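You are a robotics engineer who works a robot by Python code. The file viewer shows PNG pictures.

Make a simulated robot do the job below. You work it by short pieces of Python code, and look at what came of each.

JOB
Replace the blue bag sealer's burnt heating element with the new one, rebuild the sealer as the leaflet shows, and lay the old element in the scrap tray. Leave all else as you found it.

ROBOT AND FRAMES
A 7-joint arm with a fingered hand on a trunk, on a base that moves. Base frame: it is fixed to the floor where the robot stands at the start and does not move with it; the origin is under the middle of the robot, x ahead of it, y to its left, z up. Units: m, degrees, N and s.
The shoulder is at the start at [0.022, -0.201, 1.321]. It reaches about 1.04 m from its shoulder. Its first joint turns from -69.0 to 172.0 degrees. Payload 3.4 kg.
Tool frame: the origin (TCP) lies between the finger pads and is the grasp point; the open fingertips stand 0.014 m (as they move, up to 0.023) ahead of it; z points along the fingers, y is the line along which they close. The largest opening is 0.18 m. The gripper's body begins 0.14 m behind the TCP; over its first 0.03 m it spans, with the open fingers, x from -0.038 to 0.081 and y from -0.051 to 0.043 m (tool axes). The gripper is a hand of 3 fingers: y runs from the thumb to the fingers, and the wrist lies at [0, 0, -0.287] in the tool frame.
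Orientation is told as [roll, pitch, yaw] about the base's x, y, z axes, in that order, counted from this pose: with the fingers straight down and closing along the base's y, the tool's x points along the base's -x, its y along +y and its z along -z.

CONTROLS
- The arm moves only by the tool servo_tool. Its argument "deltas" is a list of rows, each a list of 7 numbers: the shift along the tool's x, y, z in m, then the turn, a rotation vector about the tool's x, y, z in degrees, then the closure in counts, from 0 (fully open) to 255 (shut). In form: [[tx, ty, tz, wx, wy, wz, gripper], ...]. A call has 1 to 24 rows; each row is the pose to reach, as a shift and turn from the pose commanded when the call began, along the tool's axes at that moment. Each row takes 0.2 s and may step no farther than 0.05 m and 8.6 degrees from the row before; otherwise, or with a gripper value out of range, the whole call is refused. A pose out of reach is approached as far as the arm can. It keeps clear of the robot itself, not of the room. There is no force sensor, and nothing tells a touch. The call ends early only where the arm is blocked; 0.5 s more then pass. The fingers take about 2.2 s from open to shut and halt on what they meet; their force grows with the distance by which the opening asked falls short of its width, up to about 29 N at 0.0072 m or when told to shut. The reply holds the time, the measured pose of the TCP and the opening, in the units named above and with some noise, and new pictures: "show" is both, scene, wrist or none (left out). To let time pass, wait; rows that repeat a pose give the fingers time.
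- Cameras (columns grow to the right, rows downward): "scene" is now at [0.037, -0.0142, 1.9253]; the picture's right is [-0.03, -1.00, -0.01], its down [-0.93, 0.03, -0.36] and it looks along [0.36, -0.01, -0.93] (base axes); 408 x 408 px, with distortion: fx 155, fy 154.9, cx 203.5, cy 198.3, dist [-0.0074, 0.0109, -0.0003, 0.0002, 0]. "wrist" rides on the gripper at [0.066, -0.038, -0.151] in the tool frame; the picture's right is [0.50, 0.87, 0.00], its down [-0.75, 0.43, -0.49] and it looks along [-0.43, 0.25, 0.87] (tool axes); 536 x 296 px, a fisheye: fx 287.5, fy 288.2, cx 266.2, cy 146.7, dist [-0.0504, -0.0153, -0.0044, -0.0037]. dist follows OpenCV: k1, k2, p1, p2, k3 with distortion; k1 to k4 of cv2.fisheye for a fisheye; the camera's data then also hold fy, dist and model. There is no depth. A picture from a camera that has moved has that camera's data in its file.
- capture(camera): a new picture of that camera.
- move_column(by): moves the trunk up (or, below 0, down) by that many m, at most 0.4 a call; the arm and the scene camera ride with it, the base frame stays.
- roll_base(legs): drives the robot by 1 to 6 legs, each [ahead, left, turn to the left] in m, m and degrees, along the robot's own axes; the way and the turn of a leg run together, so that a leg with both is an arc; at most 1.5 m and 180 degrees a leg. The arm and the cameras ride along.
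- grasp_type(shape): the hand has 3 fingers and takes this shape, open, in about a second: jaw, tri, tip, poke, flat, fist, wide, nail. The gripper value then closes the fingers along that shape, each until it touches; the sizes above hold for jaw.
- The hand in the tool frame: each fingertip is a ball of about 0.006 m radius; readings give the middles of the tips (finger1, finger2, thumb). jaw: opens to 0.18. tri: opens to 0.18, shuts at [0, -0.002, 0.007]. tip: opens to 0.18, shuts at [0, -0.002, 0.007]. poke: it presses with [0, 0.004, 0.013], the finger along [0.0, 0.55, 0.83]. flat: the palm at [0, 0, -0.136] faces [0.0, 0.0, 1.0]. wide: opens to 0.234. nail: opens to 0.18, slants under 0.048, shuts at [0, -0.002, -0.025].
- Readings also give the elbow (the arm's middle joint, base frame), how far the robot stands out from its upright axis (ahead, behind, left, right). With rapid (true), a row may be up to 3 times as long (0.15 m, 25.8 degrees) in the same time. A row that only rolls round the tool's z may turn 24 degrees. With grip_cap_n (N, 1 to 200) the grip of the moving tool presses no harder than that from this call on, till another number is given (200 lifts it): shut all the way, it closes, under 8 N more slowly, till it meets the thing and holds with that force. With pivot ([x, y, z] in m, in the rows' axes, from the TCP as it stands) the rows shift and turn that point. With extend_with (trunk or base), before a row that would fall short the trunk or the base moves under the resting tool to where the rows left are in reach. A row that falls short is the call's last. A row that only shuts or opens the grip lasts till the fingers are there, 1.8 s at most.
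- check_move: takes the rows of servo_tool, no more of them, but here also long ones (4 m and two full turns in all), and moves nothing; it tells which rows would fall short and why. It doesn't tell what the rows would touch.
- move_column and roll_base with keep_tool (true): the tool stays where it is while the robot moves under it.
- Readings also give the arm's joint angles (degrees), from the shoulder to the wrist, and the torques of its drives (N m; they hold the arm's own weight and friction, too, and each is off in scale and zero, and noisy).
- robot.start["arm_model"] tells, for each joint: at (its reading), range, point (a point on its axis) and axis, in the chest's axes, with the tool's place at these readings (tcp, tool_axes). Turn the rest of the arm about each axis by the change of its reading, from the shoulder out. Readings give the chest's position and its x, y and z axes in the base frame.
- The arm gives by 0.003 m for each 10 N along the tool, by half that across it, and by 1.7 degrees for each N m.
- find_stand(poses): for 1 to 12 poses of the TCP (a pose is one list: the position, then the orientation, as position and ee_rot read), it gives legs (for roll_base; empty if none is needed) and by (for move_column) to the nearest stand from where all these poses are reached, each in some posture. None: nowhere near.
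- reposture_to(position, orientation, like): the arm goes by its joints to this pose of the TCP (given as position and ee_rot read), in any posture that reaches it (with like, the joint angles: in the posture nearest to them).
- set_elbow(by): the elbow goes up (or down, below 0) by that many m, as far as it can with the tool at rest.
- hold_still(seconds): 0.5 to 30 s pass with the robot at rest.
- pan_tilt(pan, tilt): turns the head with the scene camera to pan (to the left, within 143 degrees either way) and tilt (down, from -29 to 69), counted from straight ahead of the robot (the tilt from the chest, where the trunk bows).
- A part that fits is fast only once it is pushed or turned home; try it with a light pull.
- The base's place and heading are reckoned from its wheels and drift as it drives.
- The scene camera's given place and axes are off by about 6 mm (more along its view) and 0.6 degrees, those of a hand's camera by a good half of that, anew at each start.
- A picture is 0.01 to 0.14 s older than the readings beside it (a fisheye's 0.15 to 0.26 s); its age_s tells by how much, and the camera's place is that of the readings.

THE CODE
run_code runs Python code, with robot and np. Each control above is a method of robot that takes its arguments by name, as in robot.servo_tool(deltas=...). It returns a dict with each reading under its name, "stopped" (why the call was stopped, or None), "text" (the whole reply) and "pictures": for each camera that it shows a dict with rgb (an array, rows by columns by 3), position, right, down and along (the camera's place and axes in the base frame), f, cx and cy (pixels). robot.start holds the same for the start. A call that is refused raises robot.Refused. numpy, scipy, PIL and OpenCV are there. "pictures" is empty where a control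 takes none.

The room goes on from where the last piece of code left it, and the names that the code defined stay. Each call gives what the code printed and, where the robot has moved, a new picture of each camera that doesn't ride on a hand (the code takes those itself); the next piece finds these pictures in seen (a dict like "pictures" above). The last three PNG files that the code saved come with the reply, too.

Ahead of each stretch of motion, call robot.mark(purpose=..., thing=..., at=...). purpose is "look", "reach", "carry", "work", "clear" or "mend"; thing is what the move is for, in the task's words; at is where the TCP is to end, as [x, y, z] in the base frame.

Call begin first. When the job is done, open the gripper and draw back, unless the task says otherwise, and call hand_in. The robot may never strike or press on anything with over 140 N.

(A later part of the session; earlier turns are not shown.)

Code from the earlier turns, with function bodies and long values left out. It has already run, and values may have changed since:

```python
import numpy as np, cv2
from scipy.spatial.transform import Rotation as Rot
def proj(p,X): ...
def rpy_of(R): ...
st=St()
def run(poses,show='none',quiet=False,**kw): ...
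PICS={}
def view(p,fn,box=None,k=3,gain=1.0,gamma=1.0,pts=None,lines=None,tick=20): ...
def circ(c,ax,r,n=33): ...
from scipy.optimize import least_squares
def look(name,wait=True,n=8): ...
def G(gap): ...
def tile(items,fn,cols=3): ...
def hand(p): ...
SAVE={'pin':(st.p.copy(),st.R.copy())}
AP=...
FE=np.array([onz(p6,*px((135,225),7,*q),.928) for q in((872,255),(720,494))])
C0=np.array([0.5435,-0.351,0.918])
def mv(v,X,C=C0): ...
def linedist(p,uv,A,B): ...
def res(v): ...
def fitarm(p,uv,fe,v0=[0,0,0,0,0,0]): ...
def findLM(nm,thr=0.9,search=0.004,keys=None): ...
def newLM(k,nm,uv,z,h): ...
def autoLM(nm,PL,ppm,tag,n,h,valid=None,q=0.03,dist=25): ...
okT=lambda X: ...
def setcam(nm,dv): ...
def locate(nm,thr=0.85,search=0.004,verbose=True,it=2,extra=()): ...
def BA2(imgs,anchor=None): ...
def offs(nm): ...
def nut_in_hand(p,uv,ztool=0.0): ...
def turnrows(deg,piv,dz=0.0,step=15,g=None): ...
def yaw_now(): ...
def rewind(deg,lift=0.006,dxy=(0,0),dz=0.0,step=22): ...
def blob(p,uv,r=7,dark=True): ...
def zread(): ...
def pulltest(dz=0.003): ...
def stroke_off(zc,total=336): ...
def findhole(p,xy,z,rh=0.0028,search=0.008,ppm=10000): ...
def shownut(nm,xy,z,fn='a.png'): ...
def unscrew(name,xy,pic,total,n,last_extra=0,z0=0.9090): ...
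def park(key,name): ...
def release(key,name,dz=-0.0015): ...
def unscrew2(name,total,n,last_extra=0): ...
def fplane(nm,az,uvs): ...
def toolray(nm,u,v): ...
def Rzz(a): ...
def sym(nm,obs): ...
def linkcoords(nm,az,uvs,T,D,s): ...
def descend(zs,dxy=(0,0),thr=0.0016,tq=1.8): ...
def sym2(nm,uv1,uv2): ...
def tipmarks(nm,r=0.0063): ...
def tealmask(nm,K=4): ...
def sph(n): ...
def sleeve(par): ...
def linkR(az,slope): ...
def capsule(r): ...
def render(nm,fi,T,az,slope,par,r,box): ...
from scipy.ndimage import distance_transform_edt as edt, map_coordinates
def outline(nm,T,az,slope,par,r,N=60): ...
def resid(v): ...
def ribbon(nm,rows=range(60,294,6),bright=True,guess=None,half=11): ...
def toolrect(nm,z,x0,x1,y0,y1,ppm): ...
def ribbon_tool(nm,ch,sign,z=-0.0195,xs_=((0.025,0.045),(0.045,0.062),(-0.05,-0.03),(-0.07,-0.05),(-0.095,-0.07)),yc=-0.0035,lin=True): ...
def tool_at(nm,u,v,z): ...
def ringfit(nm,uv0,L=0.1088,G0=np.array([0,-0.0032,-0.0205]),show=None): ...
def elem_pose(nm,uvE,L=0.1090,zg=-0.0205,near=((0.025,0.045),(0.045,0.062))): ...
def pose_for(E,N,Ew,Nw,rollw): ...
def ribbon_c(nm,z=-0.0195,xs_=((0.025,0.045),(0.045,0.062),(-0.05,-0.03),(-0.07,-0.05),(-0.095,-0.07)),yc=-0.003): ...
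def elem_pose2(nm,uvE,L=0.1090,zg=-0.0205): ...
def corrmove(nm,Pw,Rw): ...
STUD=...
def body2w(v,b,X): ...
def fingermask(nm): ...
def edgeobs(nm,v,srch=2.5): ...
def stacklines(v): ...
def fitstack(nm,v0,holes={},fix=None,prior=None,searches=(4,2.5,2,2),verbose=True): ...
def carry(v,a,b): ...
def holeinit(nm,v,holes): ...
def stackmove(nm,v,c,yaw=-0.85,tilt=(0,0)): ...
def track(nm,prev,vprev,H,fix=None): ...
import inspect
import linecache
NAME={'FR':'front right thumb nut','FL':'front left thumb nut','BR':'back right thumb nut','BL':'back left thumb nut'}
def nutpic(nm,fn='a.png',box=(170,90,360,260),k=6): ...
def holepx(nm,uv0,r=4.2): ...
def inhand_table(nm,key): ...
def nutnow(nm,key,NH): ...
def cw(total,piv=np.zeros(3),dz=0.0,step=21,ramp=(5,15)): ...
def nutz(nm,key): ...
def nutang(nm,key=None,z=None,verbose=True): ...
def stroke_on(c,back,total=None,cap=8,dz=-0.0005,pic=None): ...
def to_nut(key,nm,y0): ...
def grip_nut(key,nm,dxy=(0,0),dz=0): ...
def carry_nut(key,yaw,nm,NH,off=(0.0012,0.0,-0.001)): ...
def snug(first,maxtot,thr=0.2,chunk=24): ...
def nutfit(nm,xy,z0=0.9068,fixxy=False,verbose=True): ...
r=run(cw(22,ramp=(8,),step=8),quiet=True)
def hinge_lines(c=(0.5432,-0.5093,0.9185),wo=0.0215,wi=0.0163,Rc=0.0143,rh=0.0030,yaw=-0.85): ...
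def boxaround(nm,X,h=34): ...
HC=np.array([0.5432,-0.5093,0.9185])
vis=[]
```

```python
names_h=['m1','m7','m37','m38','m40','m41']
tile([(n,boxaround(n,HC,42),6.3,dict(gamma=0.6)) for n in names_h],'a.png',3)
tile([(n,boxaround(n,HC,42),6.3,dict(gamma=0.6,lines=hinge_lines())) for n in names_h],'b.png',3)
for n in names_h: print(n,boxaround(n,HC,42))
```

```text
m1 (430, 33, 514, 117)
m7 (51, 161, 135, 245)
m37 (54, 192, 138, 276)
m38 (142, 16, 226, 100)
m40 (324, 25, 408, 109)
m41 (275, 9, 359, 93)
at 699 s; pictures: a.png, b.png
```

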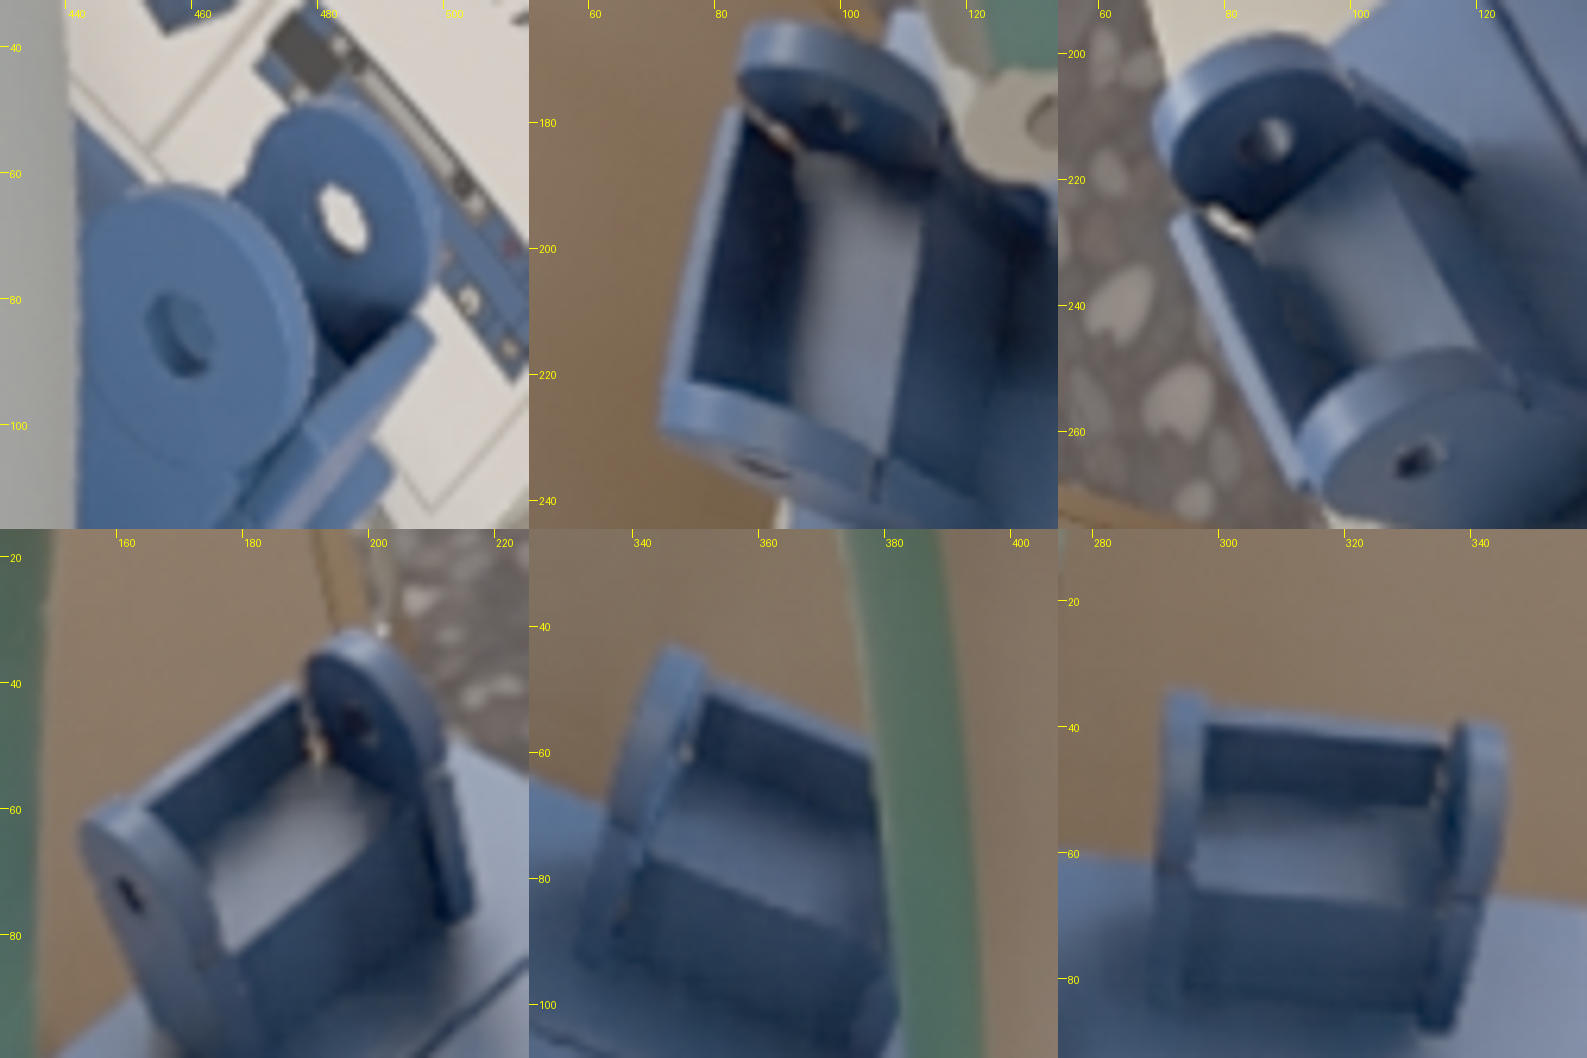

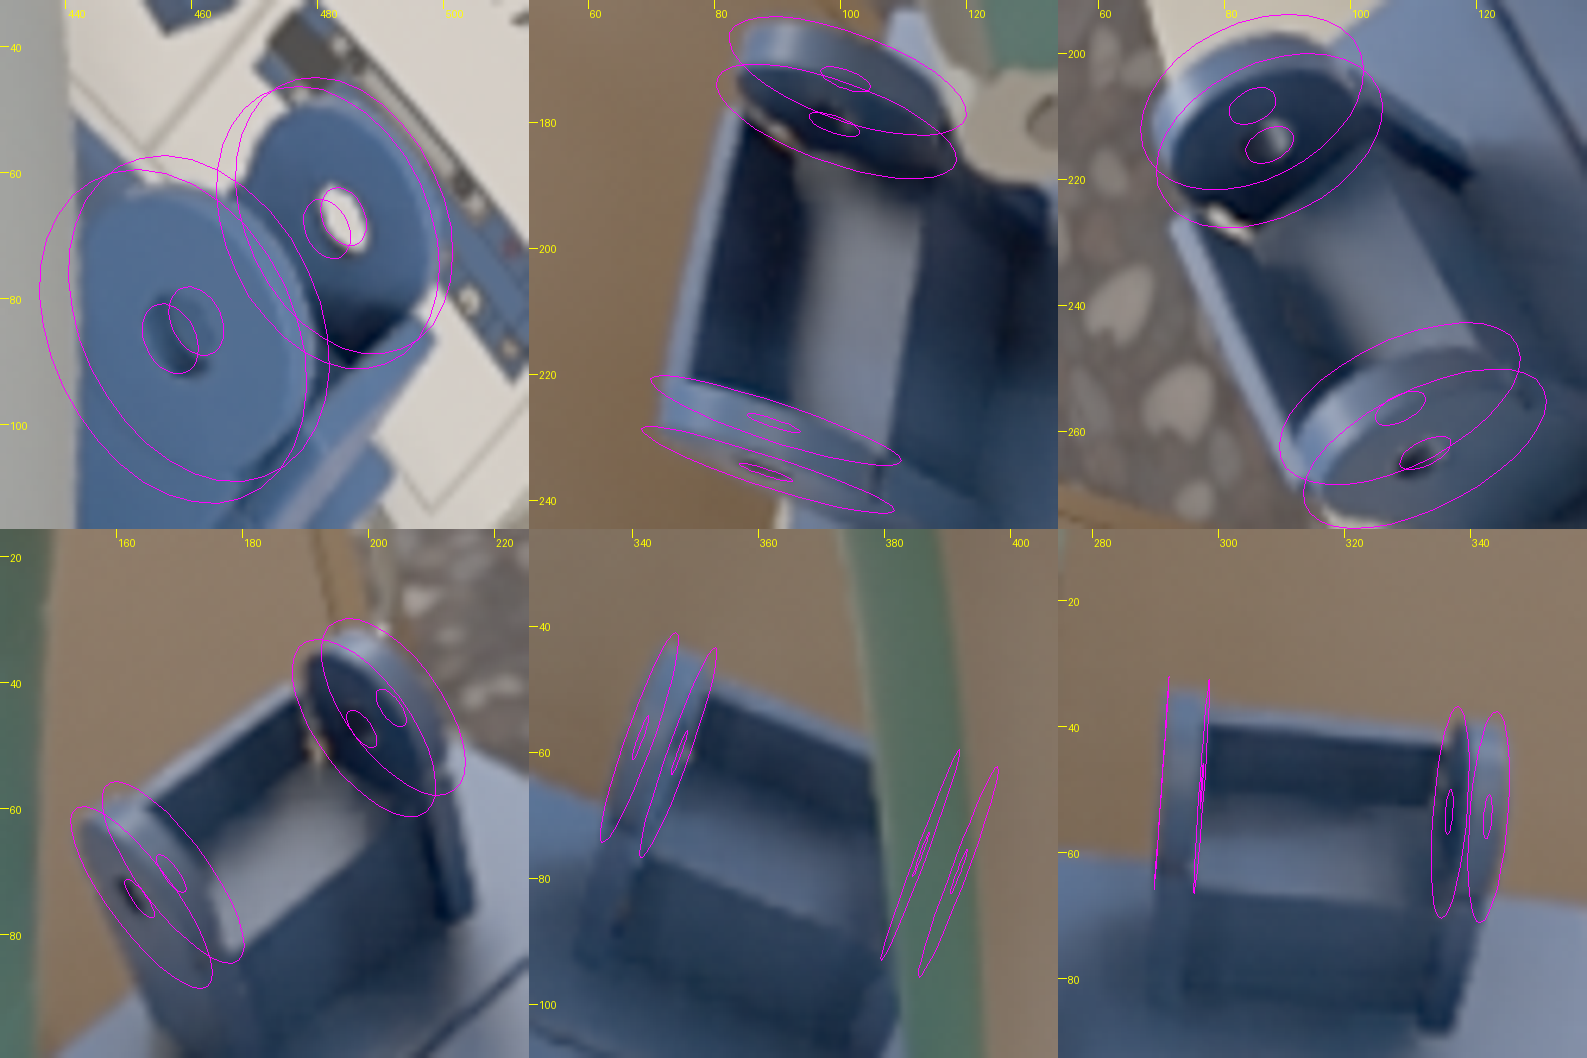

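```python
ob=[('m1',-1,'o',(458.15,85.75)),('m1',1,'i',(483.2,68.8)),('m37',-1,'i',(86.8,214.3)),('m37',1,'o',(111.4,264.1)),('m38',1,'o',(162.7,74.0)),('m38',-1,'i',(198.4,46.5)),('m7',1,'o',(87.7,234.5)),('m7',-1,'i',(98.7,179.3))]
axh=Rzz(-0.85)@np.array([1.,0,0])
def res(v): return np.concatenate([proj(PICS[n],v[:3]+axh*s*(v[3] if f=='o' else v[4]))[0]-uv for n,s,f,uv in ob])
s=least_squares(res,[*HC,0.0215,0.0163],x_scale=1e-3);print(np.round(s.x,4),np.round(s.fun,2));HC=s.x[:3].copy();WO,WI=s.x[3:]
tile([(n,boxaround(n,HC,42),6.3,dict(gamma=0.6,lines=hinge_lines(HC,WO,WI,0.0123,0.0032))) for n in names_h],'b.png',3)
H0=np.array([0.5440,-0.5105,0.9185])
tile([(n,boxaround(n,H0+dz,30),8.8,dict(gamma=0.6,tick=10)) for n,dz in [('a1',0),('a2',0),('a5',0),('a9',0),('a11',0),('a12',np.array([0,0,0.03]))]],'a.png',3)
for n in ['p1','p2','p3','p4','p5','p6','p7','p8']:
    P,R=hand(PICS[n]);print(n,P,np.round(rpy_of(R),1),PICS[n]['read']['fingertips'],PICS[n]['read']['finger_gap'])
```

```text
[ 0.5438 -0.5098  0.9188  0.0209  0.0173] [ 0.21  0.25 -0.24 -0.24 -0.48  0.09 -0.19 -0.28  0.63 -0.19  0.57  0.16
 -0.22  0.85 -0.22  0.32]
p1 [ 0.4992 -0.5117  0.9733] [ -0.2   0.2 -90.1] [[0.0341, 0.0199, 0.0063], [-0.0341, 0.02, 0.0078], [0.0, -0.0386, 0.0065]] 0.0661
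p2 [ 0.4995 -0.5103  0.9464] [ -0.3   0.2 -89.9] [[0.0173, 0.0092, 0.0062], [-0.0173, 0.009, 0.0071], [-0.0004, -0.0207, 0.0068]] 0.0269
p3 [ 0.5004 -0.5079  0.9241] [ -0.2   0.1 -90. ] [[0.0049, 0.0027, 0.008], [-0.0079, 0.0031, 0.0084], [0.0004, -0.0062, 0.0079]] 0.0
p4 [ 0.5073 -0.5094  0.9254] [ -0.2   0.2 -89.9] [[0.015, 0.0098, 0.0068], [-0.0147, 0.0081, 0.0065], [-0.0003, -0.0165, 0.008]] 0.0225
p5 [ 0.5066 -0.509   0.9249] [ -0.2   0.2 -89.9] [[0.0108, 0.005, 0.007], [-0.0127, 0.0059, 0.0069], [0.0002, -0.0033, 0.0064]] 0.0073
p6 [ 0.4958 -0.5106  0.9244] [ -0.2   0.3 -89.9] [[0.0107, 0.0042, 0.0071], [-0.0114, 0.0051, 0.0074], [0.0005, -0.0034, 0.005]] 0.0074
p7 [ 0.4983 -0.5111  0.9244] [ -0.2   0.3 -90.1] [[0.0107, 0.0058, 0.0059], [-0.012, 0.005, 0.0078], [-0.0001, -0.0033, 0.0058]] 0.0082
p8 [ 0.4531 -0.5107  0.9247] [ -0.2   0.2 -90. ] [[0.0106, 0.0069, 0.0069], [-0.0112, 0.0046, 0.0063], [-0.0001, -0.0033, 0.0058]] 0.0083
at 699 s; pictures: b.png, a.png
```

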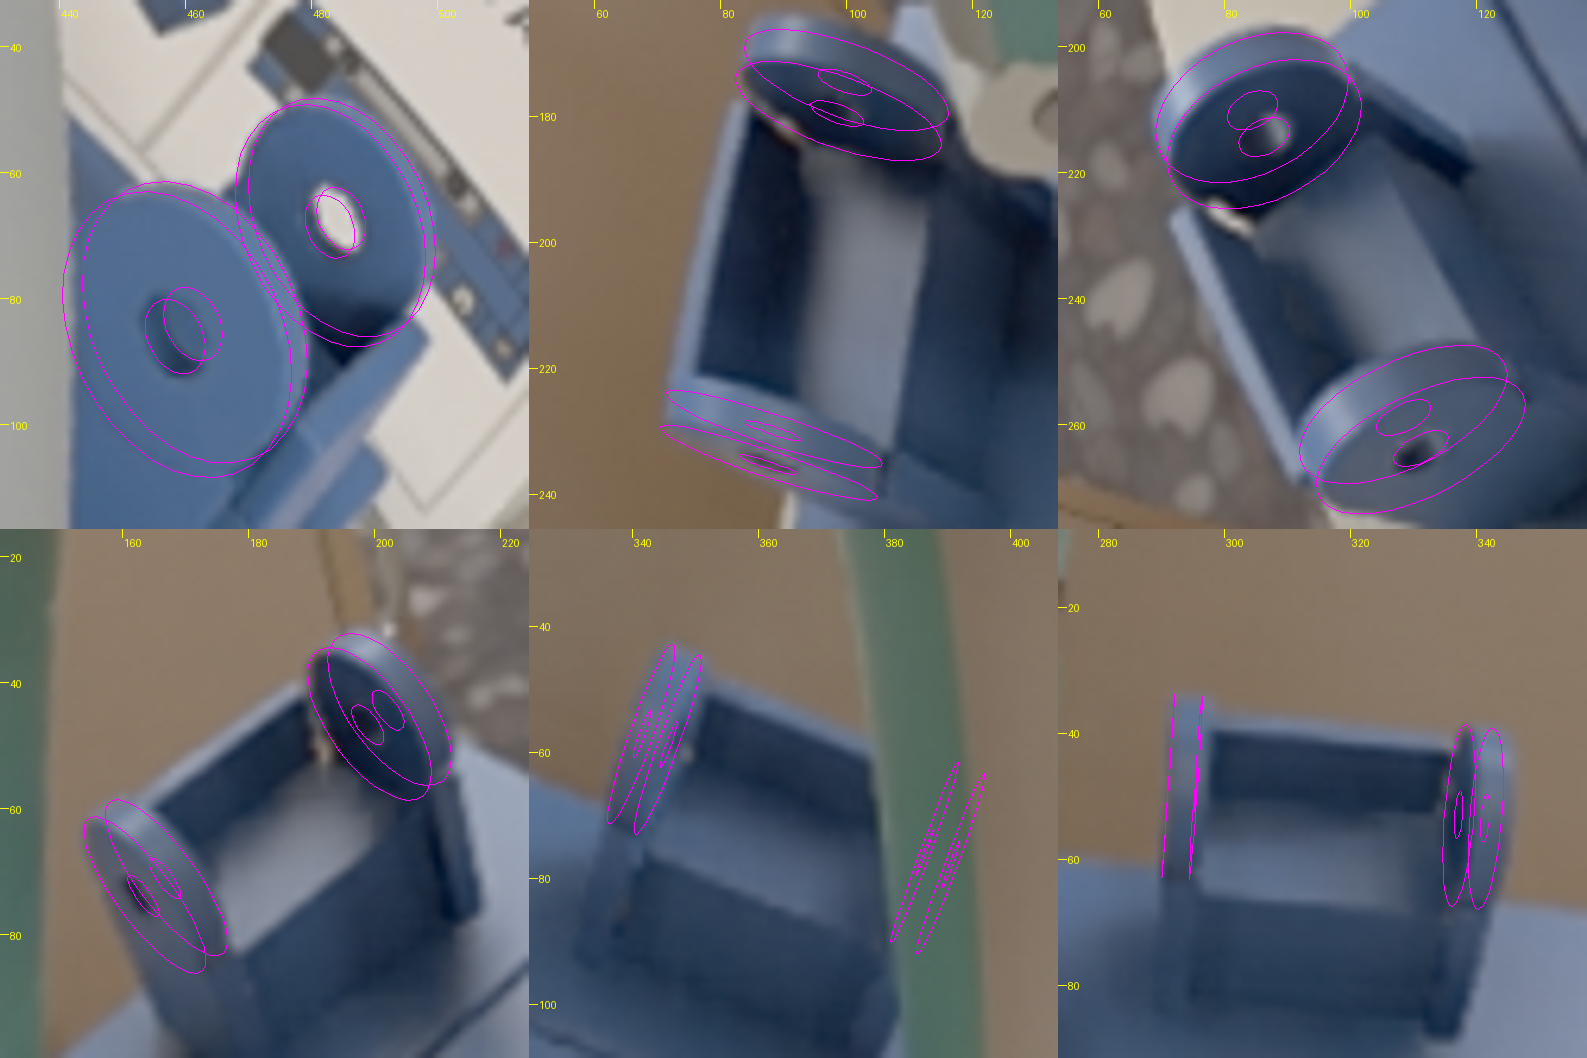

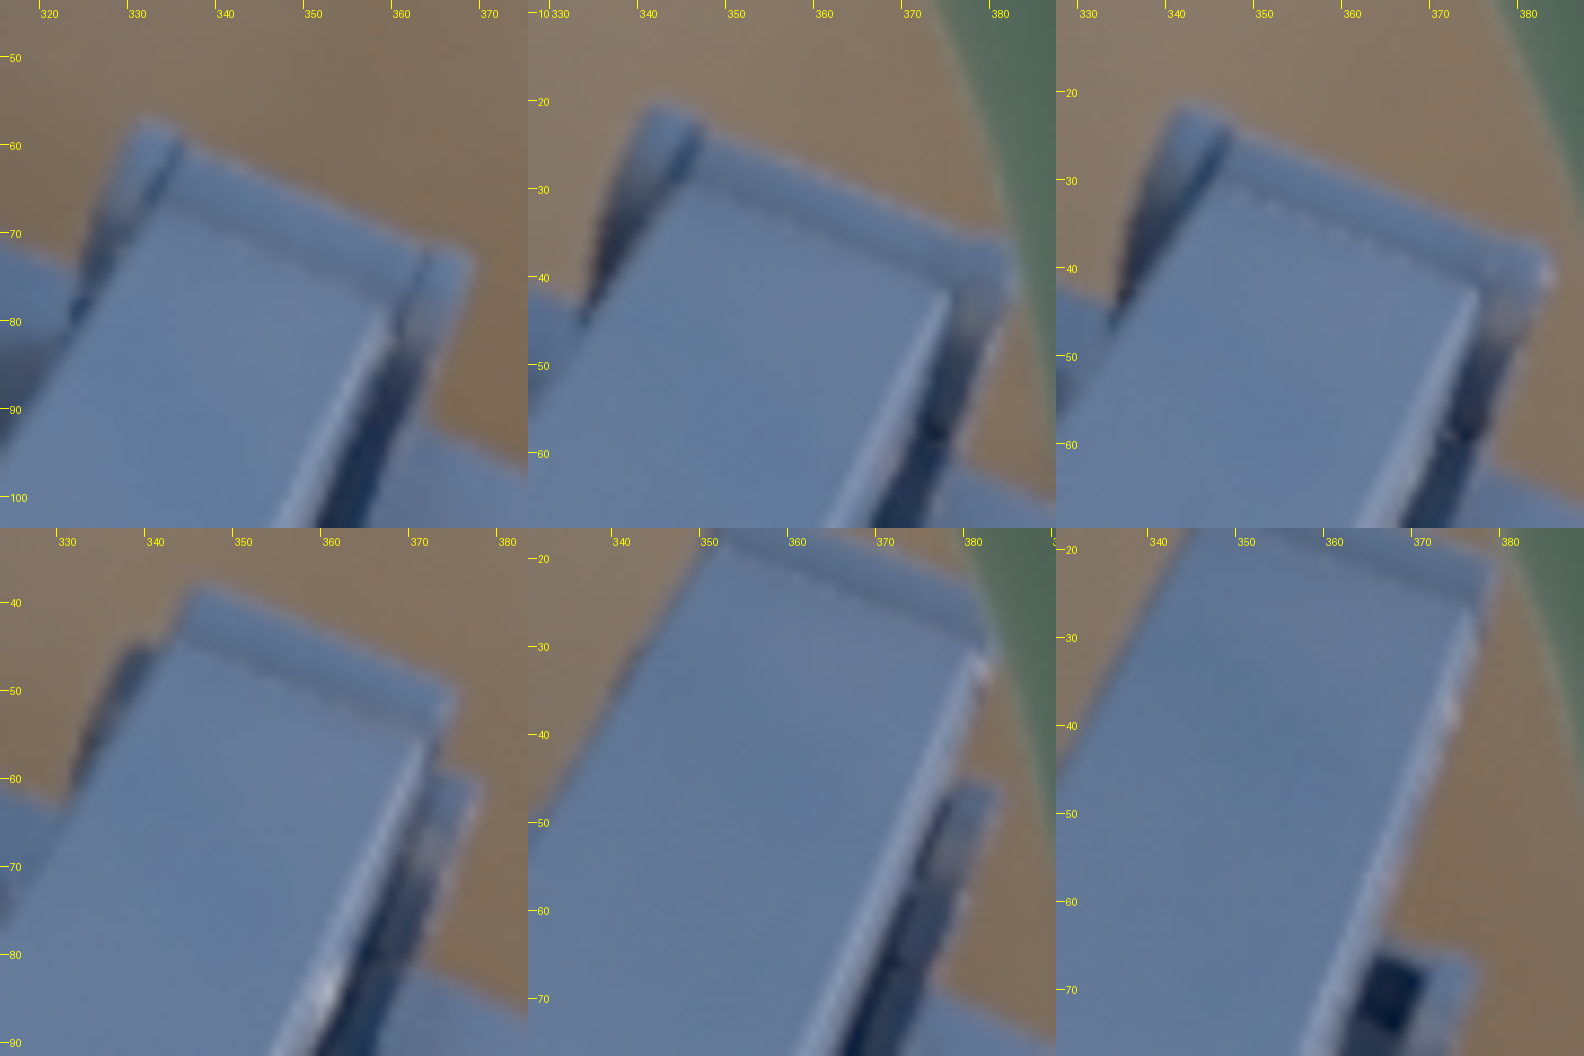

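```python
for n in ('a1','a2','a5','a6'): locate(n)
view('a5','a.png',(130,0,420,296),4.5,gamma=0.65)
view('a15','b.png',(130,0,420,296),4.5,gamma=0.65)
view('p2','c.png',None,3,gamma=0.65)
```

```text
  loc a1: n=26 med=0.12 dv [ 0.3 -0.   0.3] [ 0.06 -0.08 -0.01] sd [0.21 0.18 0.16] hand [ 0.5485 -0.347   0.9749] [ -0.1   -0.12 -90.02]
  loc a2: n=17 med=0.14 dv [-0.1  0.6  0.3] [-0.   -0.05 -0.01] sd [0.2  0.19 0.18] hand [ 0.5508 -0.3437  0.9257] [ -0.05  -0.07 -90.05]
  loc a5: n=19 med=0.12 dv [-0.1 -0.2  0.1] [ 0.03 -0.03 -0.12] sd [0.19 0.17 0.17] hand [ 0.5507 -0.3438  0.9273] [ -0.02  -0.02 -89.89]
  loc a6: n=16 med=0.13 dv [-0.9 -1.1 -0.1] [-0.05 -0.04  0.02] sd [0.21 0.2  0.18] hand [ 0.5507 -0.3523  0.9254] [ -0.01   0.1  -89.86]
at 699 s; pictures: a.png, b.png, c.png
```

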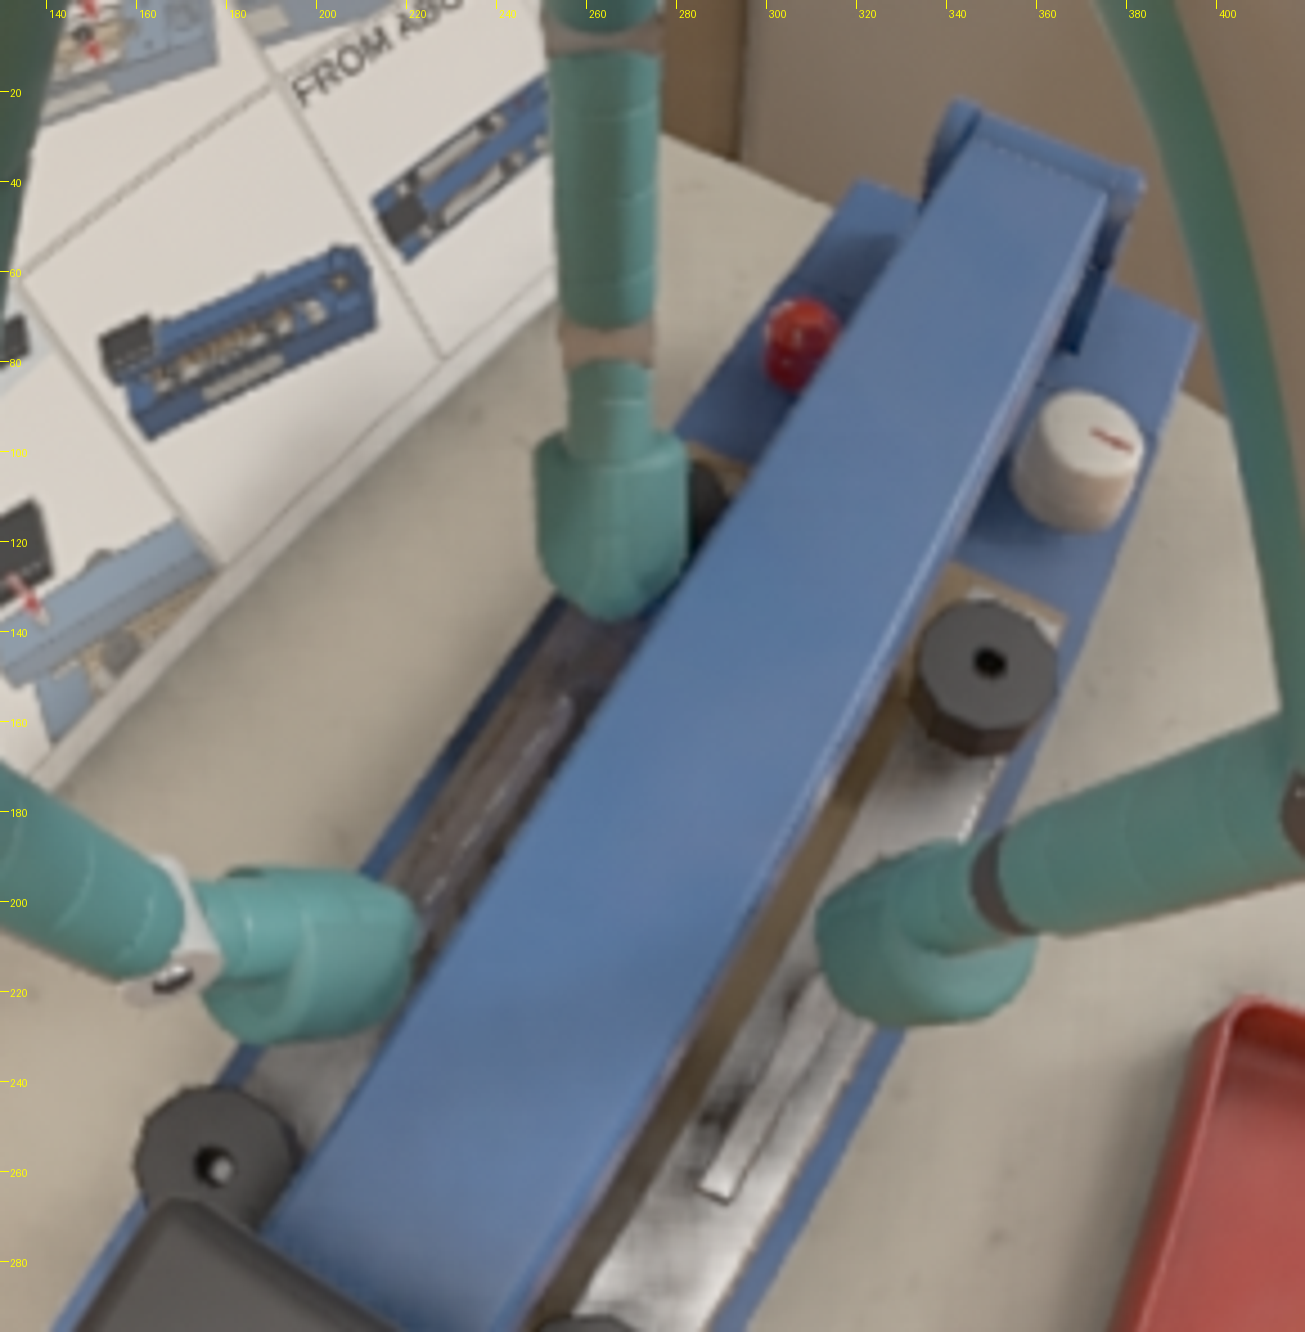

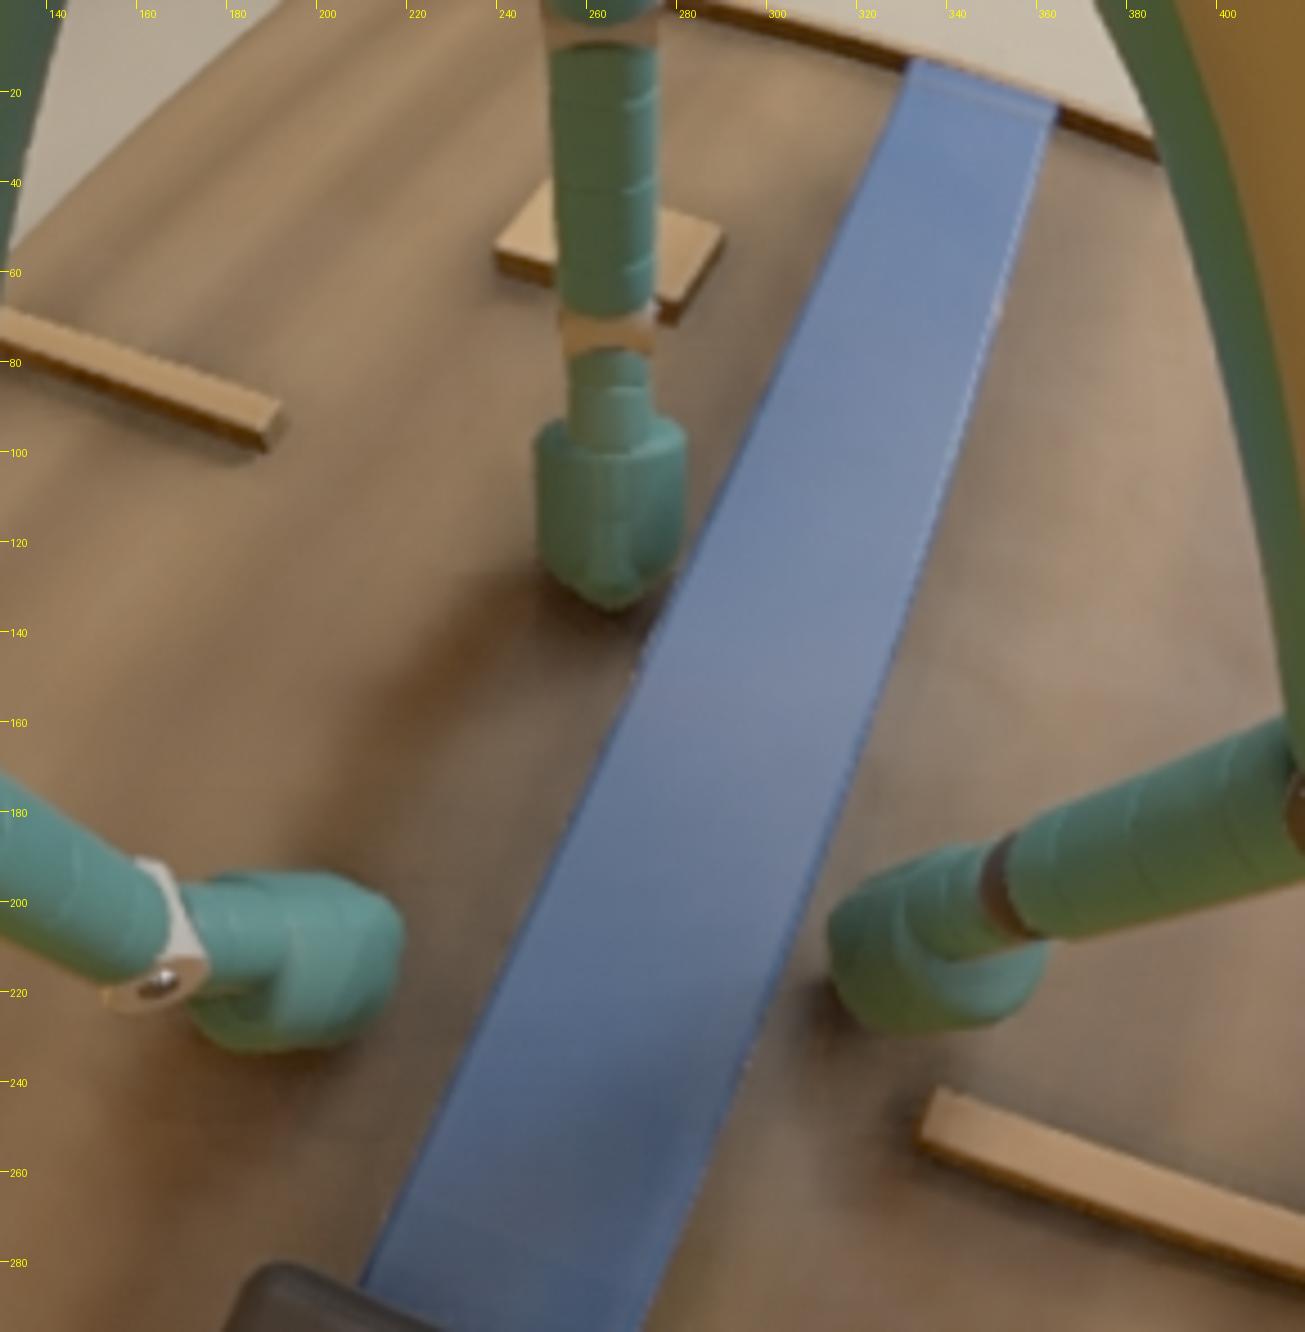

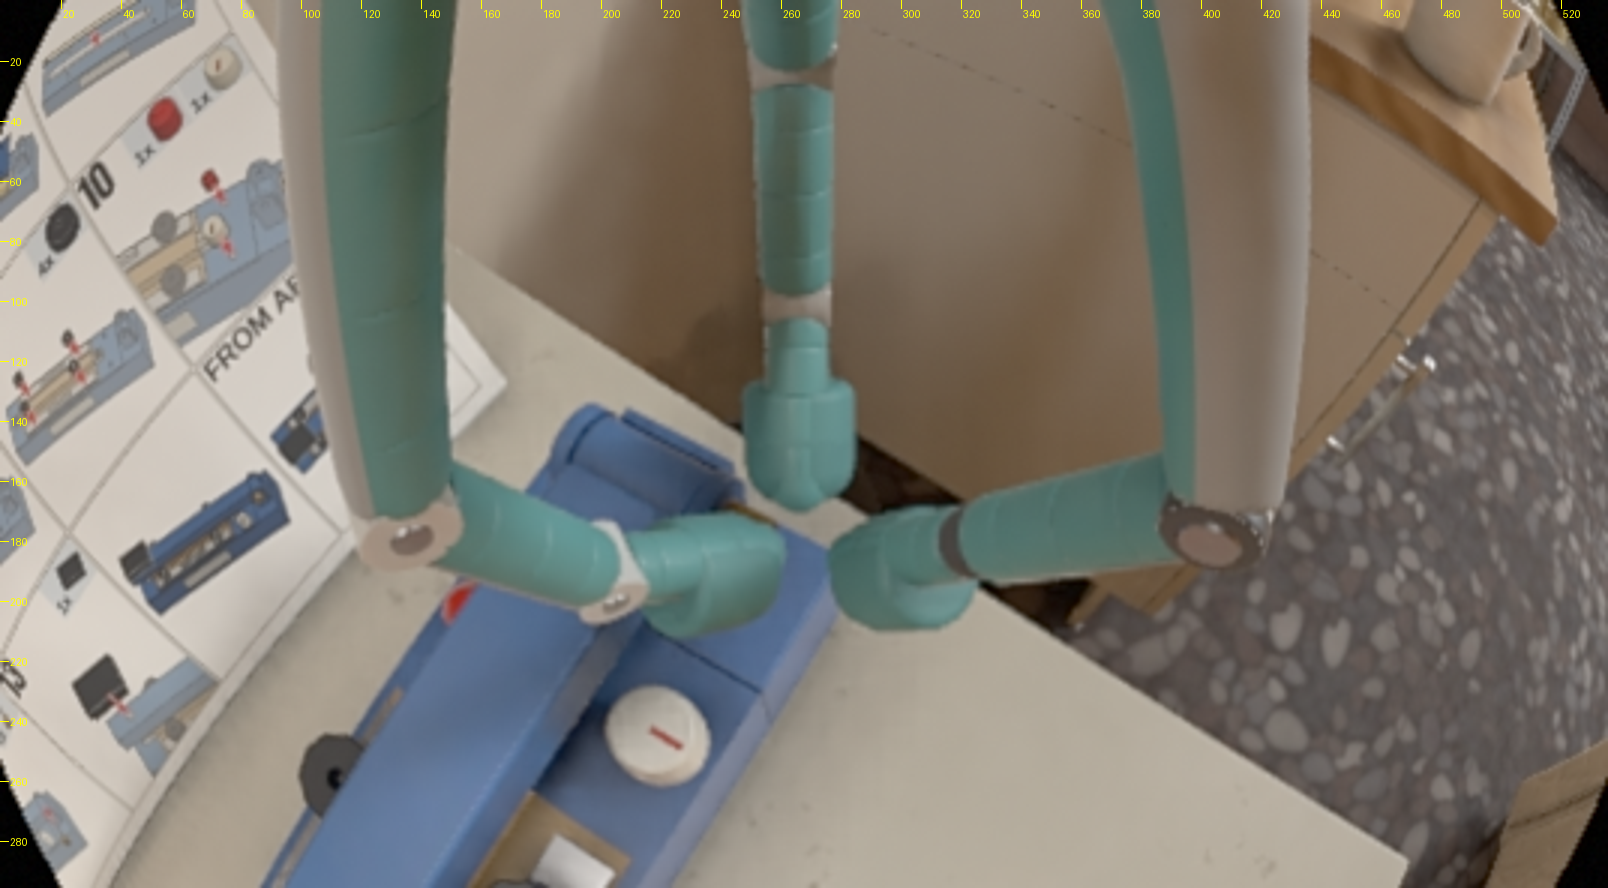

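```python
def armX(v,X): return np.atleast_2d(X)@Rot.from_rotvec(v[3:6]).as_matrix().T+v[:3]
def armedges(v,sh,cam):
    wb,zt,zb,Rh,yp,zp,wp=sh;c=Rot.from_rotvec(v[3:6]).as_matrix().T@(cam-v[:3])
    E={'B':((wb,0.025,zt if c[0]<wb else zb),(wb,0.232,zt if c[0]<wb else zb)),'F':((-wb,0.03,zb if c[0]<-wb else zt),(-wb,0.232,zb if c[0]<-wb else zt))}
    D=np.hypot(c[1],c[2]);a=np.arctan2(c[2],c[1])+np.arccos(Rh/D)
    E['H']=((-0.011,Rh*np.cos(a),Rh*np.sin(a)),(0.012,Rh*np.cos(a),Rh*np.sin(a)))
    E['Pn']=((-0.014,yp,zp),(0.015,yp,zp));E['Pb']=((wp,yp+0.005,zp),(wp,yp+0.025,zp))
    return {k:np.array(e) for k,e in E.items()}
def armobs(nm,v,sh,srch,keys=None):
    p=PICS[nm];a=p['rgb'].astype(float);fm=fingermask(nm);out=[]
    for name,(p0,p1) in armedges(v,sh,p['position']).items():
        if keys and name not in keys: continue
        n=max(7,int(np.linalg.norm(p1-p0)/0.005));ts=np.linspace(0,1,n);X=p0+(p1-p0)*ts[:,None];d=(p1-p0)/np.linalg.norm(p1-p0)
        uv=proj(p,armX(v,X));t=proj(p,armX(v,X+d*1e-3))-uv;t/=np.linalg.norm(t,axis=1)[:,None];nn=np.c_[-t[:,1],t[:,0]]
        for f,q,tt,n_ in zip(ts,uv,t,nn):
            if not(3<q[0]<532 and 3<q[1]<292) or fm[int(q[1]),int(q[0])]: continue
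            s=np.arange(-srch-.5,srch+.51,0.1);prof=0
            for k in(-1.5,-.5,.5,1.5):
                pts=q+np.outer(s,n_)+tt*k;prof=prof+np.array([map_coordinates(a[...,c],[pts[:,1],pts[:,0]],order=1,mode='nearest') for c in range(3)])/4
            bl=(prof[2]-prof[0])/(prof.sum(0)+30);g=np.abs(bl[10:]-bl[:-10])*300
            if name=='Pb': g=np.linalg.norm(prof[:,10:]-prof[:,:-10],axis=0)
            i=g.argmax()
            if g[i]<10 or i in(0,len(g)-1): continue
            w=np.clip(g-0.6*g[i],0,None)*(abs(np.arange(len(g))-i)<14);out.append((name,f,q+n_*(s[5:-5]@w/w.sum()),n_))
    return out
def armres(nm,v,sh,ob):
    E=armedges(v,sh,PICS[nm]['position']);X=np.array([E[k][0]+(E[k][1]-E[k][0])*f for k,f,_,_ in ob])
    return ((np.array([o[2] for o in ob])-proj(PICS[nm],armX(v,X)))*np.array([o[3] for o in ob])).sum(1)
rob=lambda e:np.sign(e)*np.sqrt(np.log1p(e*e))
def armlines(nm,v,sh): return [armX(v,np.linspace(a,b,15)) for a,b in armedges(v,sh,PICS[nm]['position']).values()]
for n in ('p1','p2','p4','p8'): locate(n)
cal={'a1':None,'a2':None,'a5':None,'a6':None,'p1':('B','F'),'p2':('B','F'),'p8':('B','F')}
w=np.array([0.5440,-0.5105,0.0, 0.0155,0.0092,-0.0085,0.0120,0.2435,0.026,0.020])
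vof=lambda w:np.array([w[0],w[1],0.9188,0,0,w[2]])
for sr in (4,3,2,2):
    OBa={n:armobs(n,vof(w),w[3:],sr,k) for n,k in cal.items()}
    f=lambda w:np.concatenate([rob(armres(n,vof(w),w[3:],o)/0.3) for n,o in OBa.items() if o]+[[(w[1]+0.5105)/0.0003,(w[8]-0.026)/0.003]])
    s=least_squares(f,w,x_scale=1e-3);w=s.x
print(np.round(w,4),np.degrees(w[2]))
for n,o in OBa.items():
    e=armres(n,vof(w),w[3:],o);print(n,{k:(sum(x[0]==k for x in o),round(float(np.median(e[[x[0]==k for x in o]])),2)) for k in dict.fromkeys(x[0] for x in o)})
SH=w[3:].copy();VA0=vof(w)
tile([(n,(130,0,420,296),2.7,dict(gamma=0.65,lines=armlines(n,VA0,SH))) for n in ('a1','a5')],'a.png',2)
for n in ('a1','a5','a6'):
    for k_,xy in (('FR',(0.513,-0.400)),('BR',(0.575,-0.400)),('BL',(0.575,-0.270))):
        try: print(k_,end='');nutfit(n,xy,0.9072)
        except Exception as e: print(e)
```

```text
locate: too few 2
  loc p2: n=8 med=0.06 dv [-0.3  0.8  0.2] [ 0.   -0.01 -0.06] sd [0.27 0.25 0.5 ] hand [ 0.4992 -0.5095  0.9466] [ -0.26   0.2  -89.93]
  loc p4: n=8 med=0.08 dv [ 0.8 -0.3  0.3] [-0.02 -0.02 -0.03] sd [0.23 0.21 0.47] hand [ 0.5073 -0.5094  0.9254] [ -0.22   0.21 -89.93]
  loc p8: n=5 med=0.06 dv [ 0.2 -0.5  0. ] [-0.   -0.03  0.  ] sd [0.25 0.21 0.35] hand [ 0.4531 -0.5107  0.9246] [ -0.21   0.2  -89.95]
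[ 0.5428 -0.5105 -0.006   0.0168  0.0085 -0.0082  0.011   0.2417  0.0248
  0.0213] -0.34521731684276563
a1 {'B': (31, 0.08), 'F': (31, 0.75), 'H': (7, 0.02), 'Pn': (3, -0.6)}
a2 {'B': (13, -0.29), 'F': (32, -0.24), 'H': (7, -0.2), 'Pn': (4, -0.23), 'Pb': (4, -1.36)}
a5 {'B': (8, -0.47), 'F': (33, -0.5), 'H': (7, 0.13), 'Pn': (3, 0.43), 'Pb': (5, -0.05)}
a6 {'B': (8, -0.62), 'F': (25, -0.5), 'H': (7, 0.09), 'Pn': (1, 0.99), 'Pb': (3, 0.46)}
p1 {'B': (8, 1.44), 'F': (5, 0.7)}
p2 {'B': (14, 0.36), 'F': (12, 1.08)}
p8 {'B': (29, -0.0), 'F': (19, -0.1)}
FR  a1: centre [ 0.5127 -0.4   ] R 12.73 angle 1.0 rms 0.26 n 180 px [332.66 175.6 ] -> top z on axis 0.9073
BR  a1: centre [ 0.5748 -0.4004] R 12.6 angle 0.0 rms 0.31 n 180 px [271.05 145.1 ] -> top z on axis 0.9076
BL  a1: centre [ 0.5756 -0.2712] R 12.43 angle 33.0 rms 0.33 n 180 px [190.43 267.55] -> top z on axis 0.9083
FR  a5: centre [ 0.5128 -0.4   ] R 12.75 angle 34.0 rms 0.28 n 180 px [349.26 146.67] -> top z on axis 0.9072
BR  a5: centre [ 0.5742 -0.403 ] R 11.74 angle 0.0 rms 0.29 n 78 px [278.22 109.99] -> top z on axis 0.9102
BL  a5: centre [ 0.5752 -0.2708] R 12.5 angle 5.0 rms 0.31 n 180 px [176.57 257.99] -> top z on axis 0.9075
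FR  a6: centre [ 0.5126 -0.3999] R 12.98 angle 35.0 rms 0.3 n 180 px [346.11 154.43] -> top z on axis 0.9071
BR  a6: centre [ 0.5734 -0.4027] R 9.87 angle 31.0 rms 0.24 n 54 px [273.89 116.74] -> top z on axis 0.9095
BL  a6: centre [ 0.5751 -0.2707] R 12.6 angle 33.0 rms 0.28 n 180 px [169.13 267.92] -> top z on axis 0.9069
at 699 s; pictures: a.png
```

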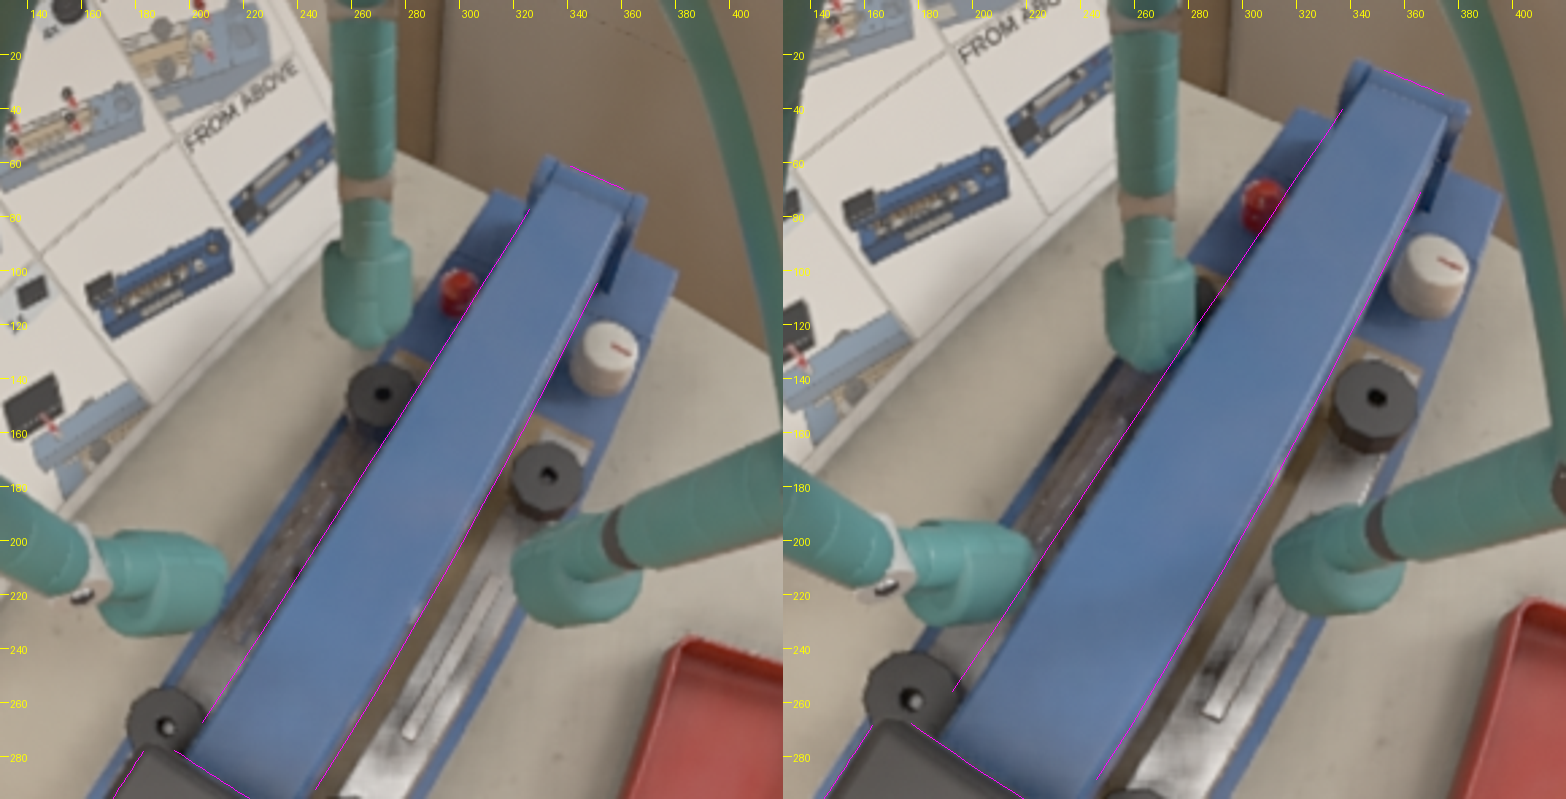

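```python
src=inspect.getsource(armobs).replace("bl=(prof[2]-prof[0])/(prof.sum(0)+30);g=np.abs(bl[10:]-bl[:-10])*300","g=np.linalg.norm(prof[:,10:]-prof[:,:-10],axis=0)").replace("g[i]<10","g[i]<6")
exec(src)
cal={'a1':None,'a2':None,'a5':None,'a6':None,'p2':('B','F'),'p4':('B','F'),'p8':('B','F')}
w=np.array([0.5433,-0.5105,-0.004, 0.0153,0.0092,-0.0085,0.0115,0.2425,0.025,0.021])
for sr in (2.5,2,1.5,1.5):
    OBa={n:armobs(n,vof(w),w[3:],sr,k) for n,k in cal.items()}
    f=lambda w:np.concatenate([rob(armres(n,vof(w),w[3:],o)/0.3) for n,o in OBa.items() if o]+[[(w[1]+0.5105)/0.0003,(w[8]-0.026)/0.003]])
    s=least_squares(f,w,x_scale=1e-3);w=s.x
print(np.round(w,4),np.degrees(w[2]))
for n,o in OBa.items():
    if not o: continue
    e=armres(n,vof(w),w[3:],o);print(n,{k:(sum(x[0]==k for x in o),round(float(np.median(e[[x[0]==k for x in o]])),2)) for k in dict.fromkeys(x[0] for x in o)})
SH=w[3:].copy();VA0=vof(w)
tile([(n,(130,0,420,296),2.7,dict(gamma=0.65,lines=armlines(n,VA0,SH))) for n in ('a1','a5')],'a.png',2)
def fitA(nm,v0,searches=(5,3,2,1.5),roll=0.6,verbose=True,zprior=None):
    v=np.array(v0,float)
    for sr in searches:
        o=armobs(nm,v,SH,sr)
        def f(v):
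            r=[rob(armres(nm,v,SH,o)/0.3),[np.degrees(v[4]-v0[4])/roll]]
            if zprior is not None: r.append([(armX(v,[0,0.173,0])[0,2]-zprior[0])/zprior[1]])
            return np.concatenate(r)
        s=least_squares(f,v,x_scale=1e-3);v=s.x
    e=armres(nm,v,SH,o);sd=np.sqrt(np.diag(np.linalg.pinv(s.jac.T@s.jac)));P,R=hand(PICS[nm])
    if verbose: print(nm,'hub',np.round(v[:3],4),'rot',np.round(np.degrees(v[3:]),2),'sd',np.round(sd[:3]*1e3,2),np.round(np.degrees(sd[3:]),2),'mid',np.round(armX(v,[0,0.173,0])[0],4),'tcp in arm',np.round(Rot.from_rotvec(v[3:]).inv().apply(P-v[:3])*1e3,1),'\n   ',{k:(sum(x[0]==k for x in o),round(float(np.median(e[[x[0]==k for x in o]])),2)) for k in dict.fromkeys(x[0] for x in o)})
    return v
for n in ('a1','a2','a5','a6'): fitA(n,VA0,(2,1.5))
for n in ('a9','a10','a11','a12','a13','a14','a15'): locate(n)
v12=fitA('a12',[0.5445,-0.515,0.966,-0.01,0,0.0],(8,5,3,2,1.5))
v15=fitA('a15',[0.571,0.003,0.857,0.0,0,0.01],(8,5,3,2,1.5))
tile([(n,(130,0,420,296),2.7,dict(gamma=0.65,lines=armlines(n,v,SH))) for n,v in (('a12',v12),('a15',v15))],'b.png',2)
```

```text
[ 0.5425 -0.5105 -0.0055  0.0154  0.0109 -0.0096  0.0111  0.2416  0.0301
  0.0198] -0.3174408441263634
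a1 {'B': (41, 0.43), 'F': (37, 0.03), 'H': (7, -0.08), 'Pn': (4, -0.72), 'Pb': (4, -0.17)}
a2 {'B': (27, -0.2), 'F': (31, -0.83), 'H': (7, -0.14), 'Pn': (5, -0.45), 'Pb': (2, -0.93)}
a5 {'B': (20, -0.68), 'F': (29, 0.07), 'H': (7, 0.1), 'Pn': (5, 0.4), 'Pb': (5, 0.04)}
a6 {'B': (16, -0.69), 'F': (23, -0.51), 'H': (7, 0.09), 'Pn': (2, 0.85), 'Pb': (3, 0.49)}
p2 {'B': (17, 0.5), 'F': (13, 0.7)}
p4 {'B': (15, 0.39), 'F': (11, 0.47)}
p8 {'B': (29, -0.07), 'F': (20, -0.21)}
a1 hub [ 0.5427 -0.5099  0.9192] rot [ 0.12  0.41 -0.26] sd [0.1  0.12 0.19] [0.31 0.44 0.06] mid [ 0.5435 -0.3369  0.9196] tcp in arm [  4.7 163.1  55.4] 
    {'B': (40, 0.11), 'F': (35, -0.06), 'H': (7, -0.02), 'Pn': (4, 0.07), 'Pb': (4, -0.67)}
a2 hub [ 0.542  -0.5102  0.9189] rot [ 0.34  0.93 -0.27] sd [0.09 0.09 0.15] [0.2  0.43 0.05] mid [ 0.5428 -0.3372  0.9199] tcp in arm [  7.9 166.5   6. ] 
    {'B': (27, 0.07), 'F': (33, -0.04), 'H': (7, -0.04), 'Pn': (4, 0.04)}
a5 hub [ 0.5412 -0.5107  0.9188] rot [-0.74  0.55 -0.81] sd [0.11 0.1  0.15] [0.26 0.47 0.07] mid [ 0.5437 -0.3377  0.9166] tcp in arm [  7.  166.8  10.7] 
    {'B': (25, -0.01), 'F': (26, -0.04), 'H': (7, -0.02), 'Pn': (5, 0.01), 'Pb': (5, 0.1)}
a6 hub [ 0.5413 -0.5107  0.9187] rot [-0.51  0.58 -0.79] sd [0.1  0.17 0.17] [0.26 0.46 0.07] mid [ 0.5436 -0.3377  0.9172] tcp in arm [  7.2 158.5   8.2] 
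    {'B': (20, 0.08), 'F': (28, -0.16), 'H': (7, -0.01), 'Pn': (2, 0.22), 'Pb': (3, 0.02)}
  loc a9: n=24 med=0.09 dv [-0.7  1.1 -0.6] [ 0.04 -0.03 -0.01] sd [0.19 0.16 0.15] hand [ 0.5527 -0.3474  0.954 ] [ -0.04   0.01 -89.89]
  loc a10: n=16 med=0.14 dv [ 0.   0.3 -0.8] [-0.05 -0.02 -0.  ] sd [0.2  0.18 0.18] hand [ 0.5541 -0.3427  0.9247] [ -0.02   0.12 -89.86]
  loc a11: n=20 med=0.18 dv [-1.4 -1.   1.3] [-0.06 -0.02  0.01] sd [0.22 0.19 0.17] hand [ 0.5538 -0.3434  0.9366] [ -0.02  -0.01 -89.92]
  loc a12: n=20 med=0.09 dv [-0.6  0.3 -0.4] [0.02 0.04 0.14] sd [0.24 0.21 0.17] hand [ 0.5541 -0.342   0.9674] [  0.06   0.01 -89.89]
locate: too few 1
locate: too few 2
locate: too few 1
a12 hub [ 0.5434 -0.5133  0.9733] rot [ 5.   -0.02  1.34] sd [0.16 0.15 0.16] [0.19 0.55 0.05] mid [ 0.5393 -0.341   0.9884] tcp in arm [ 14.7 169.8 -20.8] 
    {'B': (21, -0.01), 'F': (10, 0.08), 'H': (5, -0.02), 'Pn': (2, -0.0)}
a15 hub [0.5649 0.0025 0.8556] rot [-2.32 -0.03 -1.33] sd [0.13 1.91 1.14] [0.34 0.55 0.06] mid [0.5689 0.1753 0.8486] tcp in arm [ 13.5 169.7   7.1] 
    {'B': (36, -0.01), 'F': (35, 0.05), 'H': (7, 0.03)}
at 699 s; pictures: a.png, b.png
```

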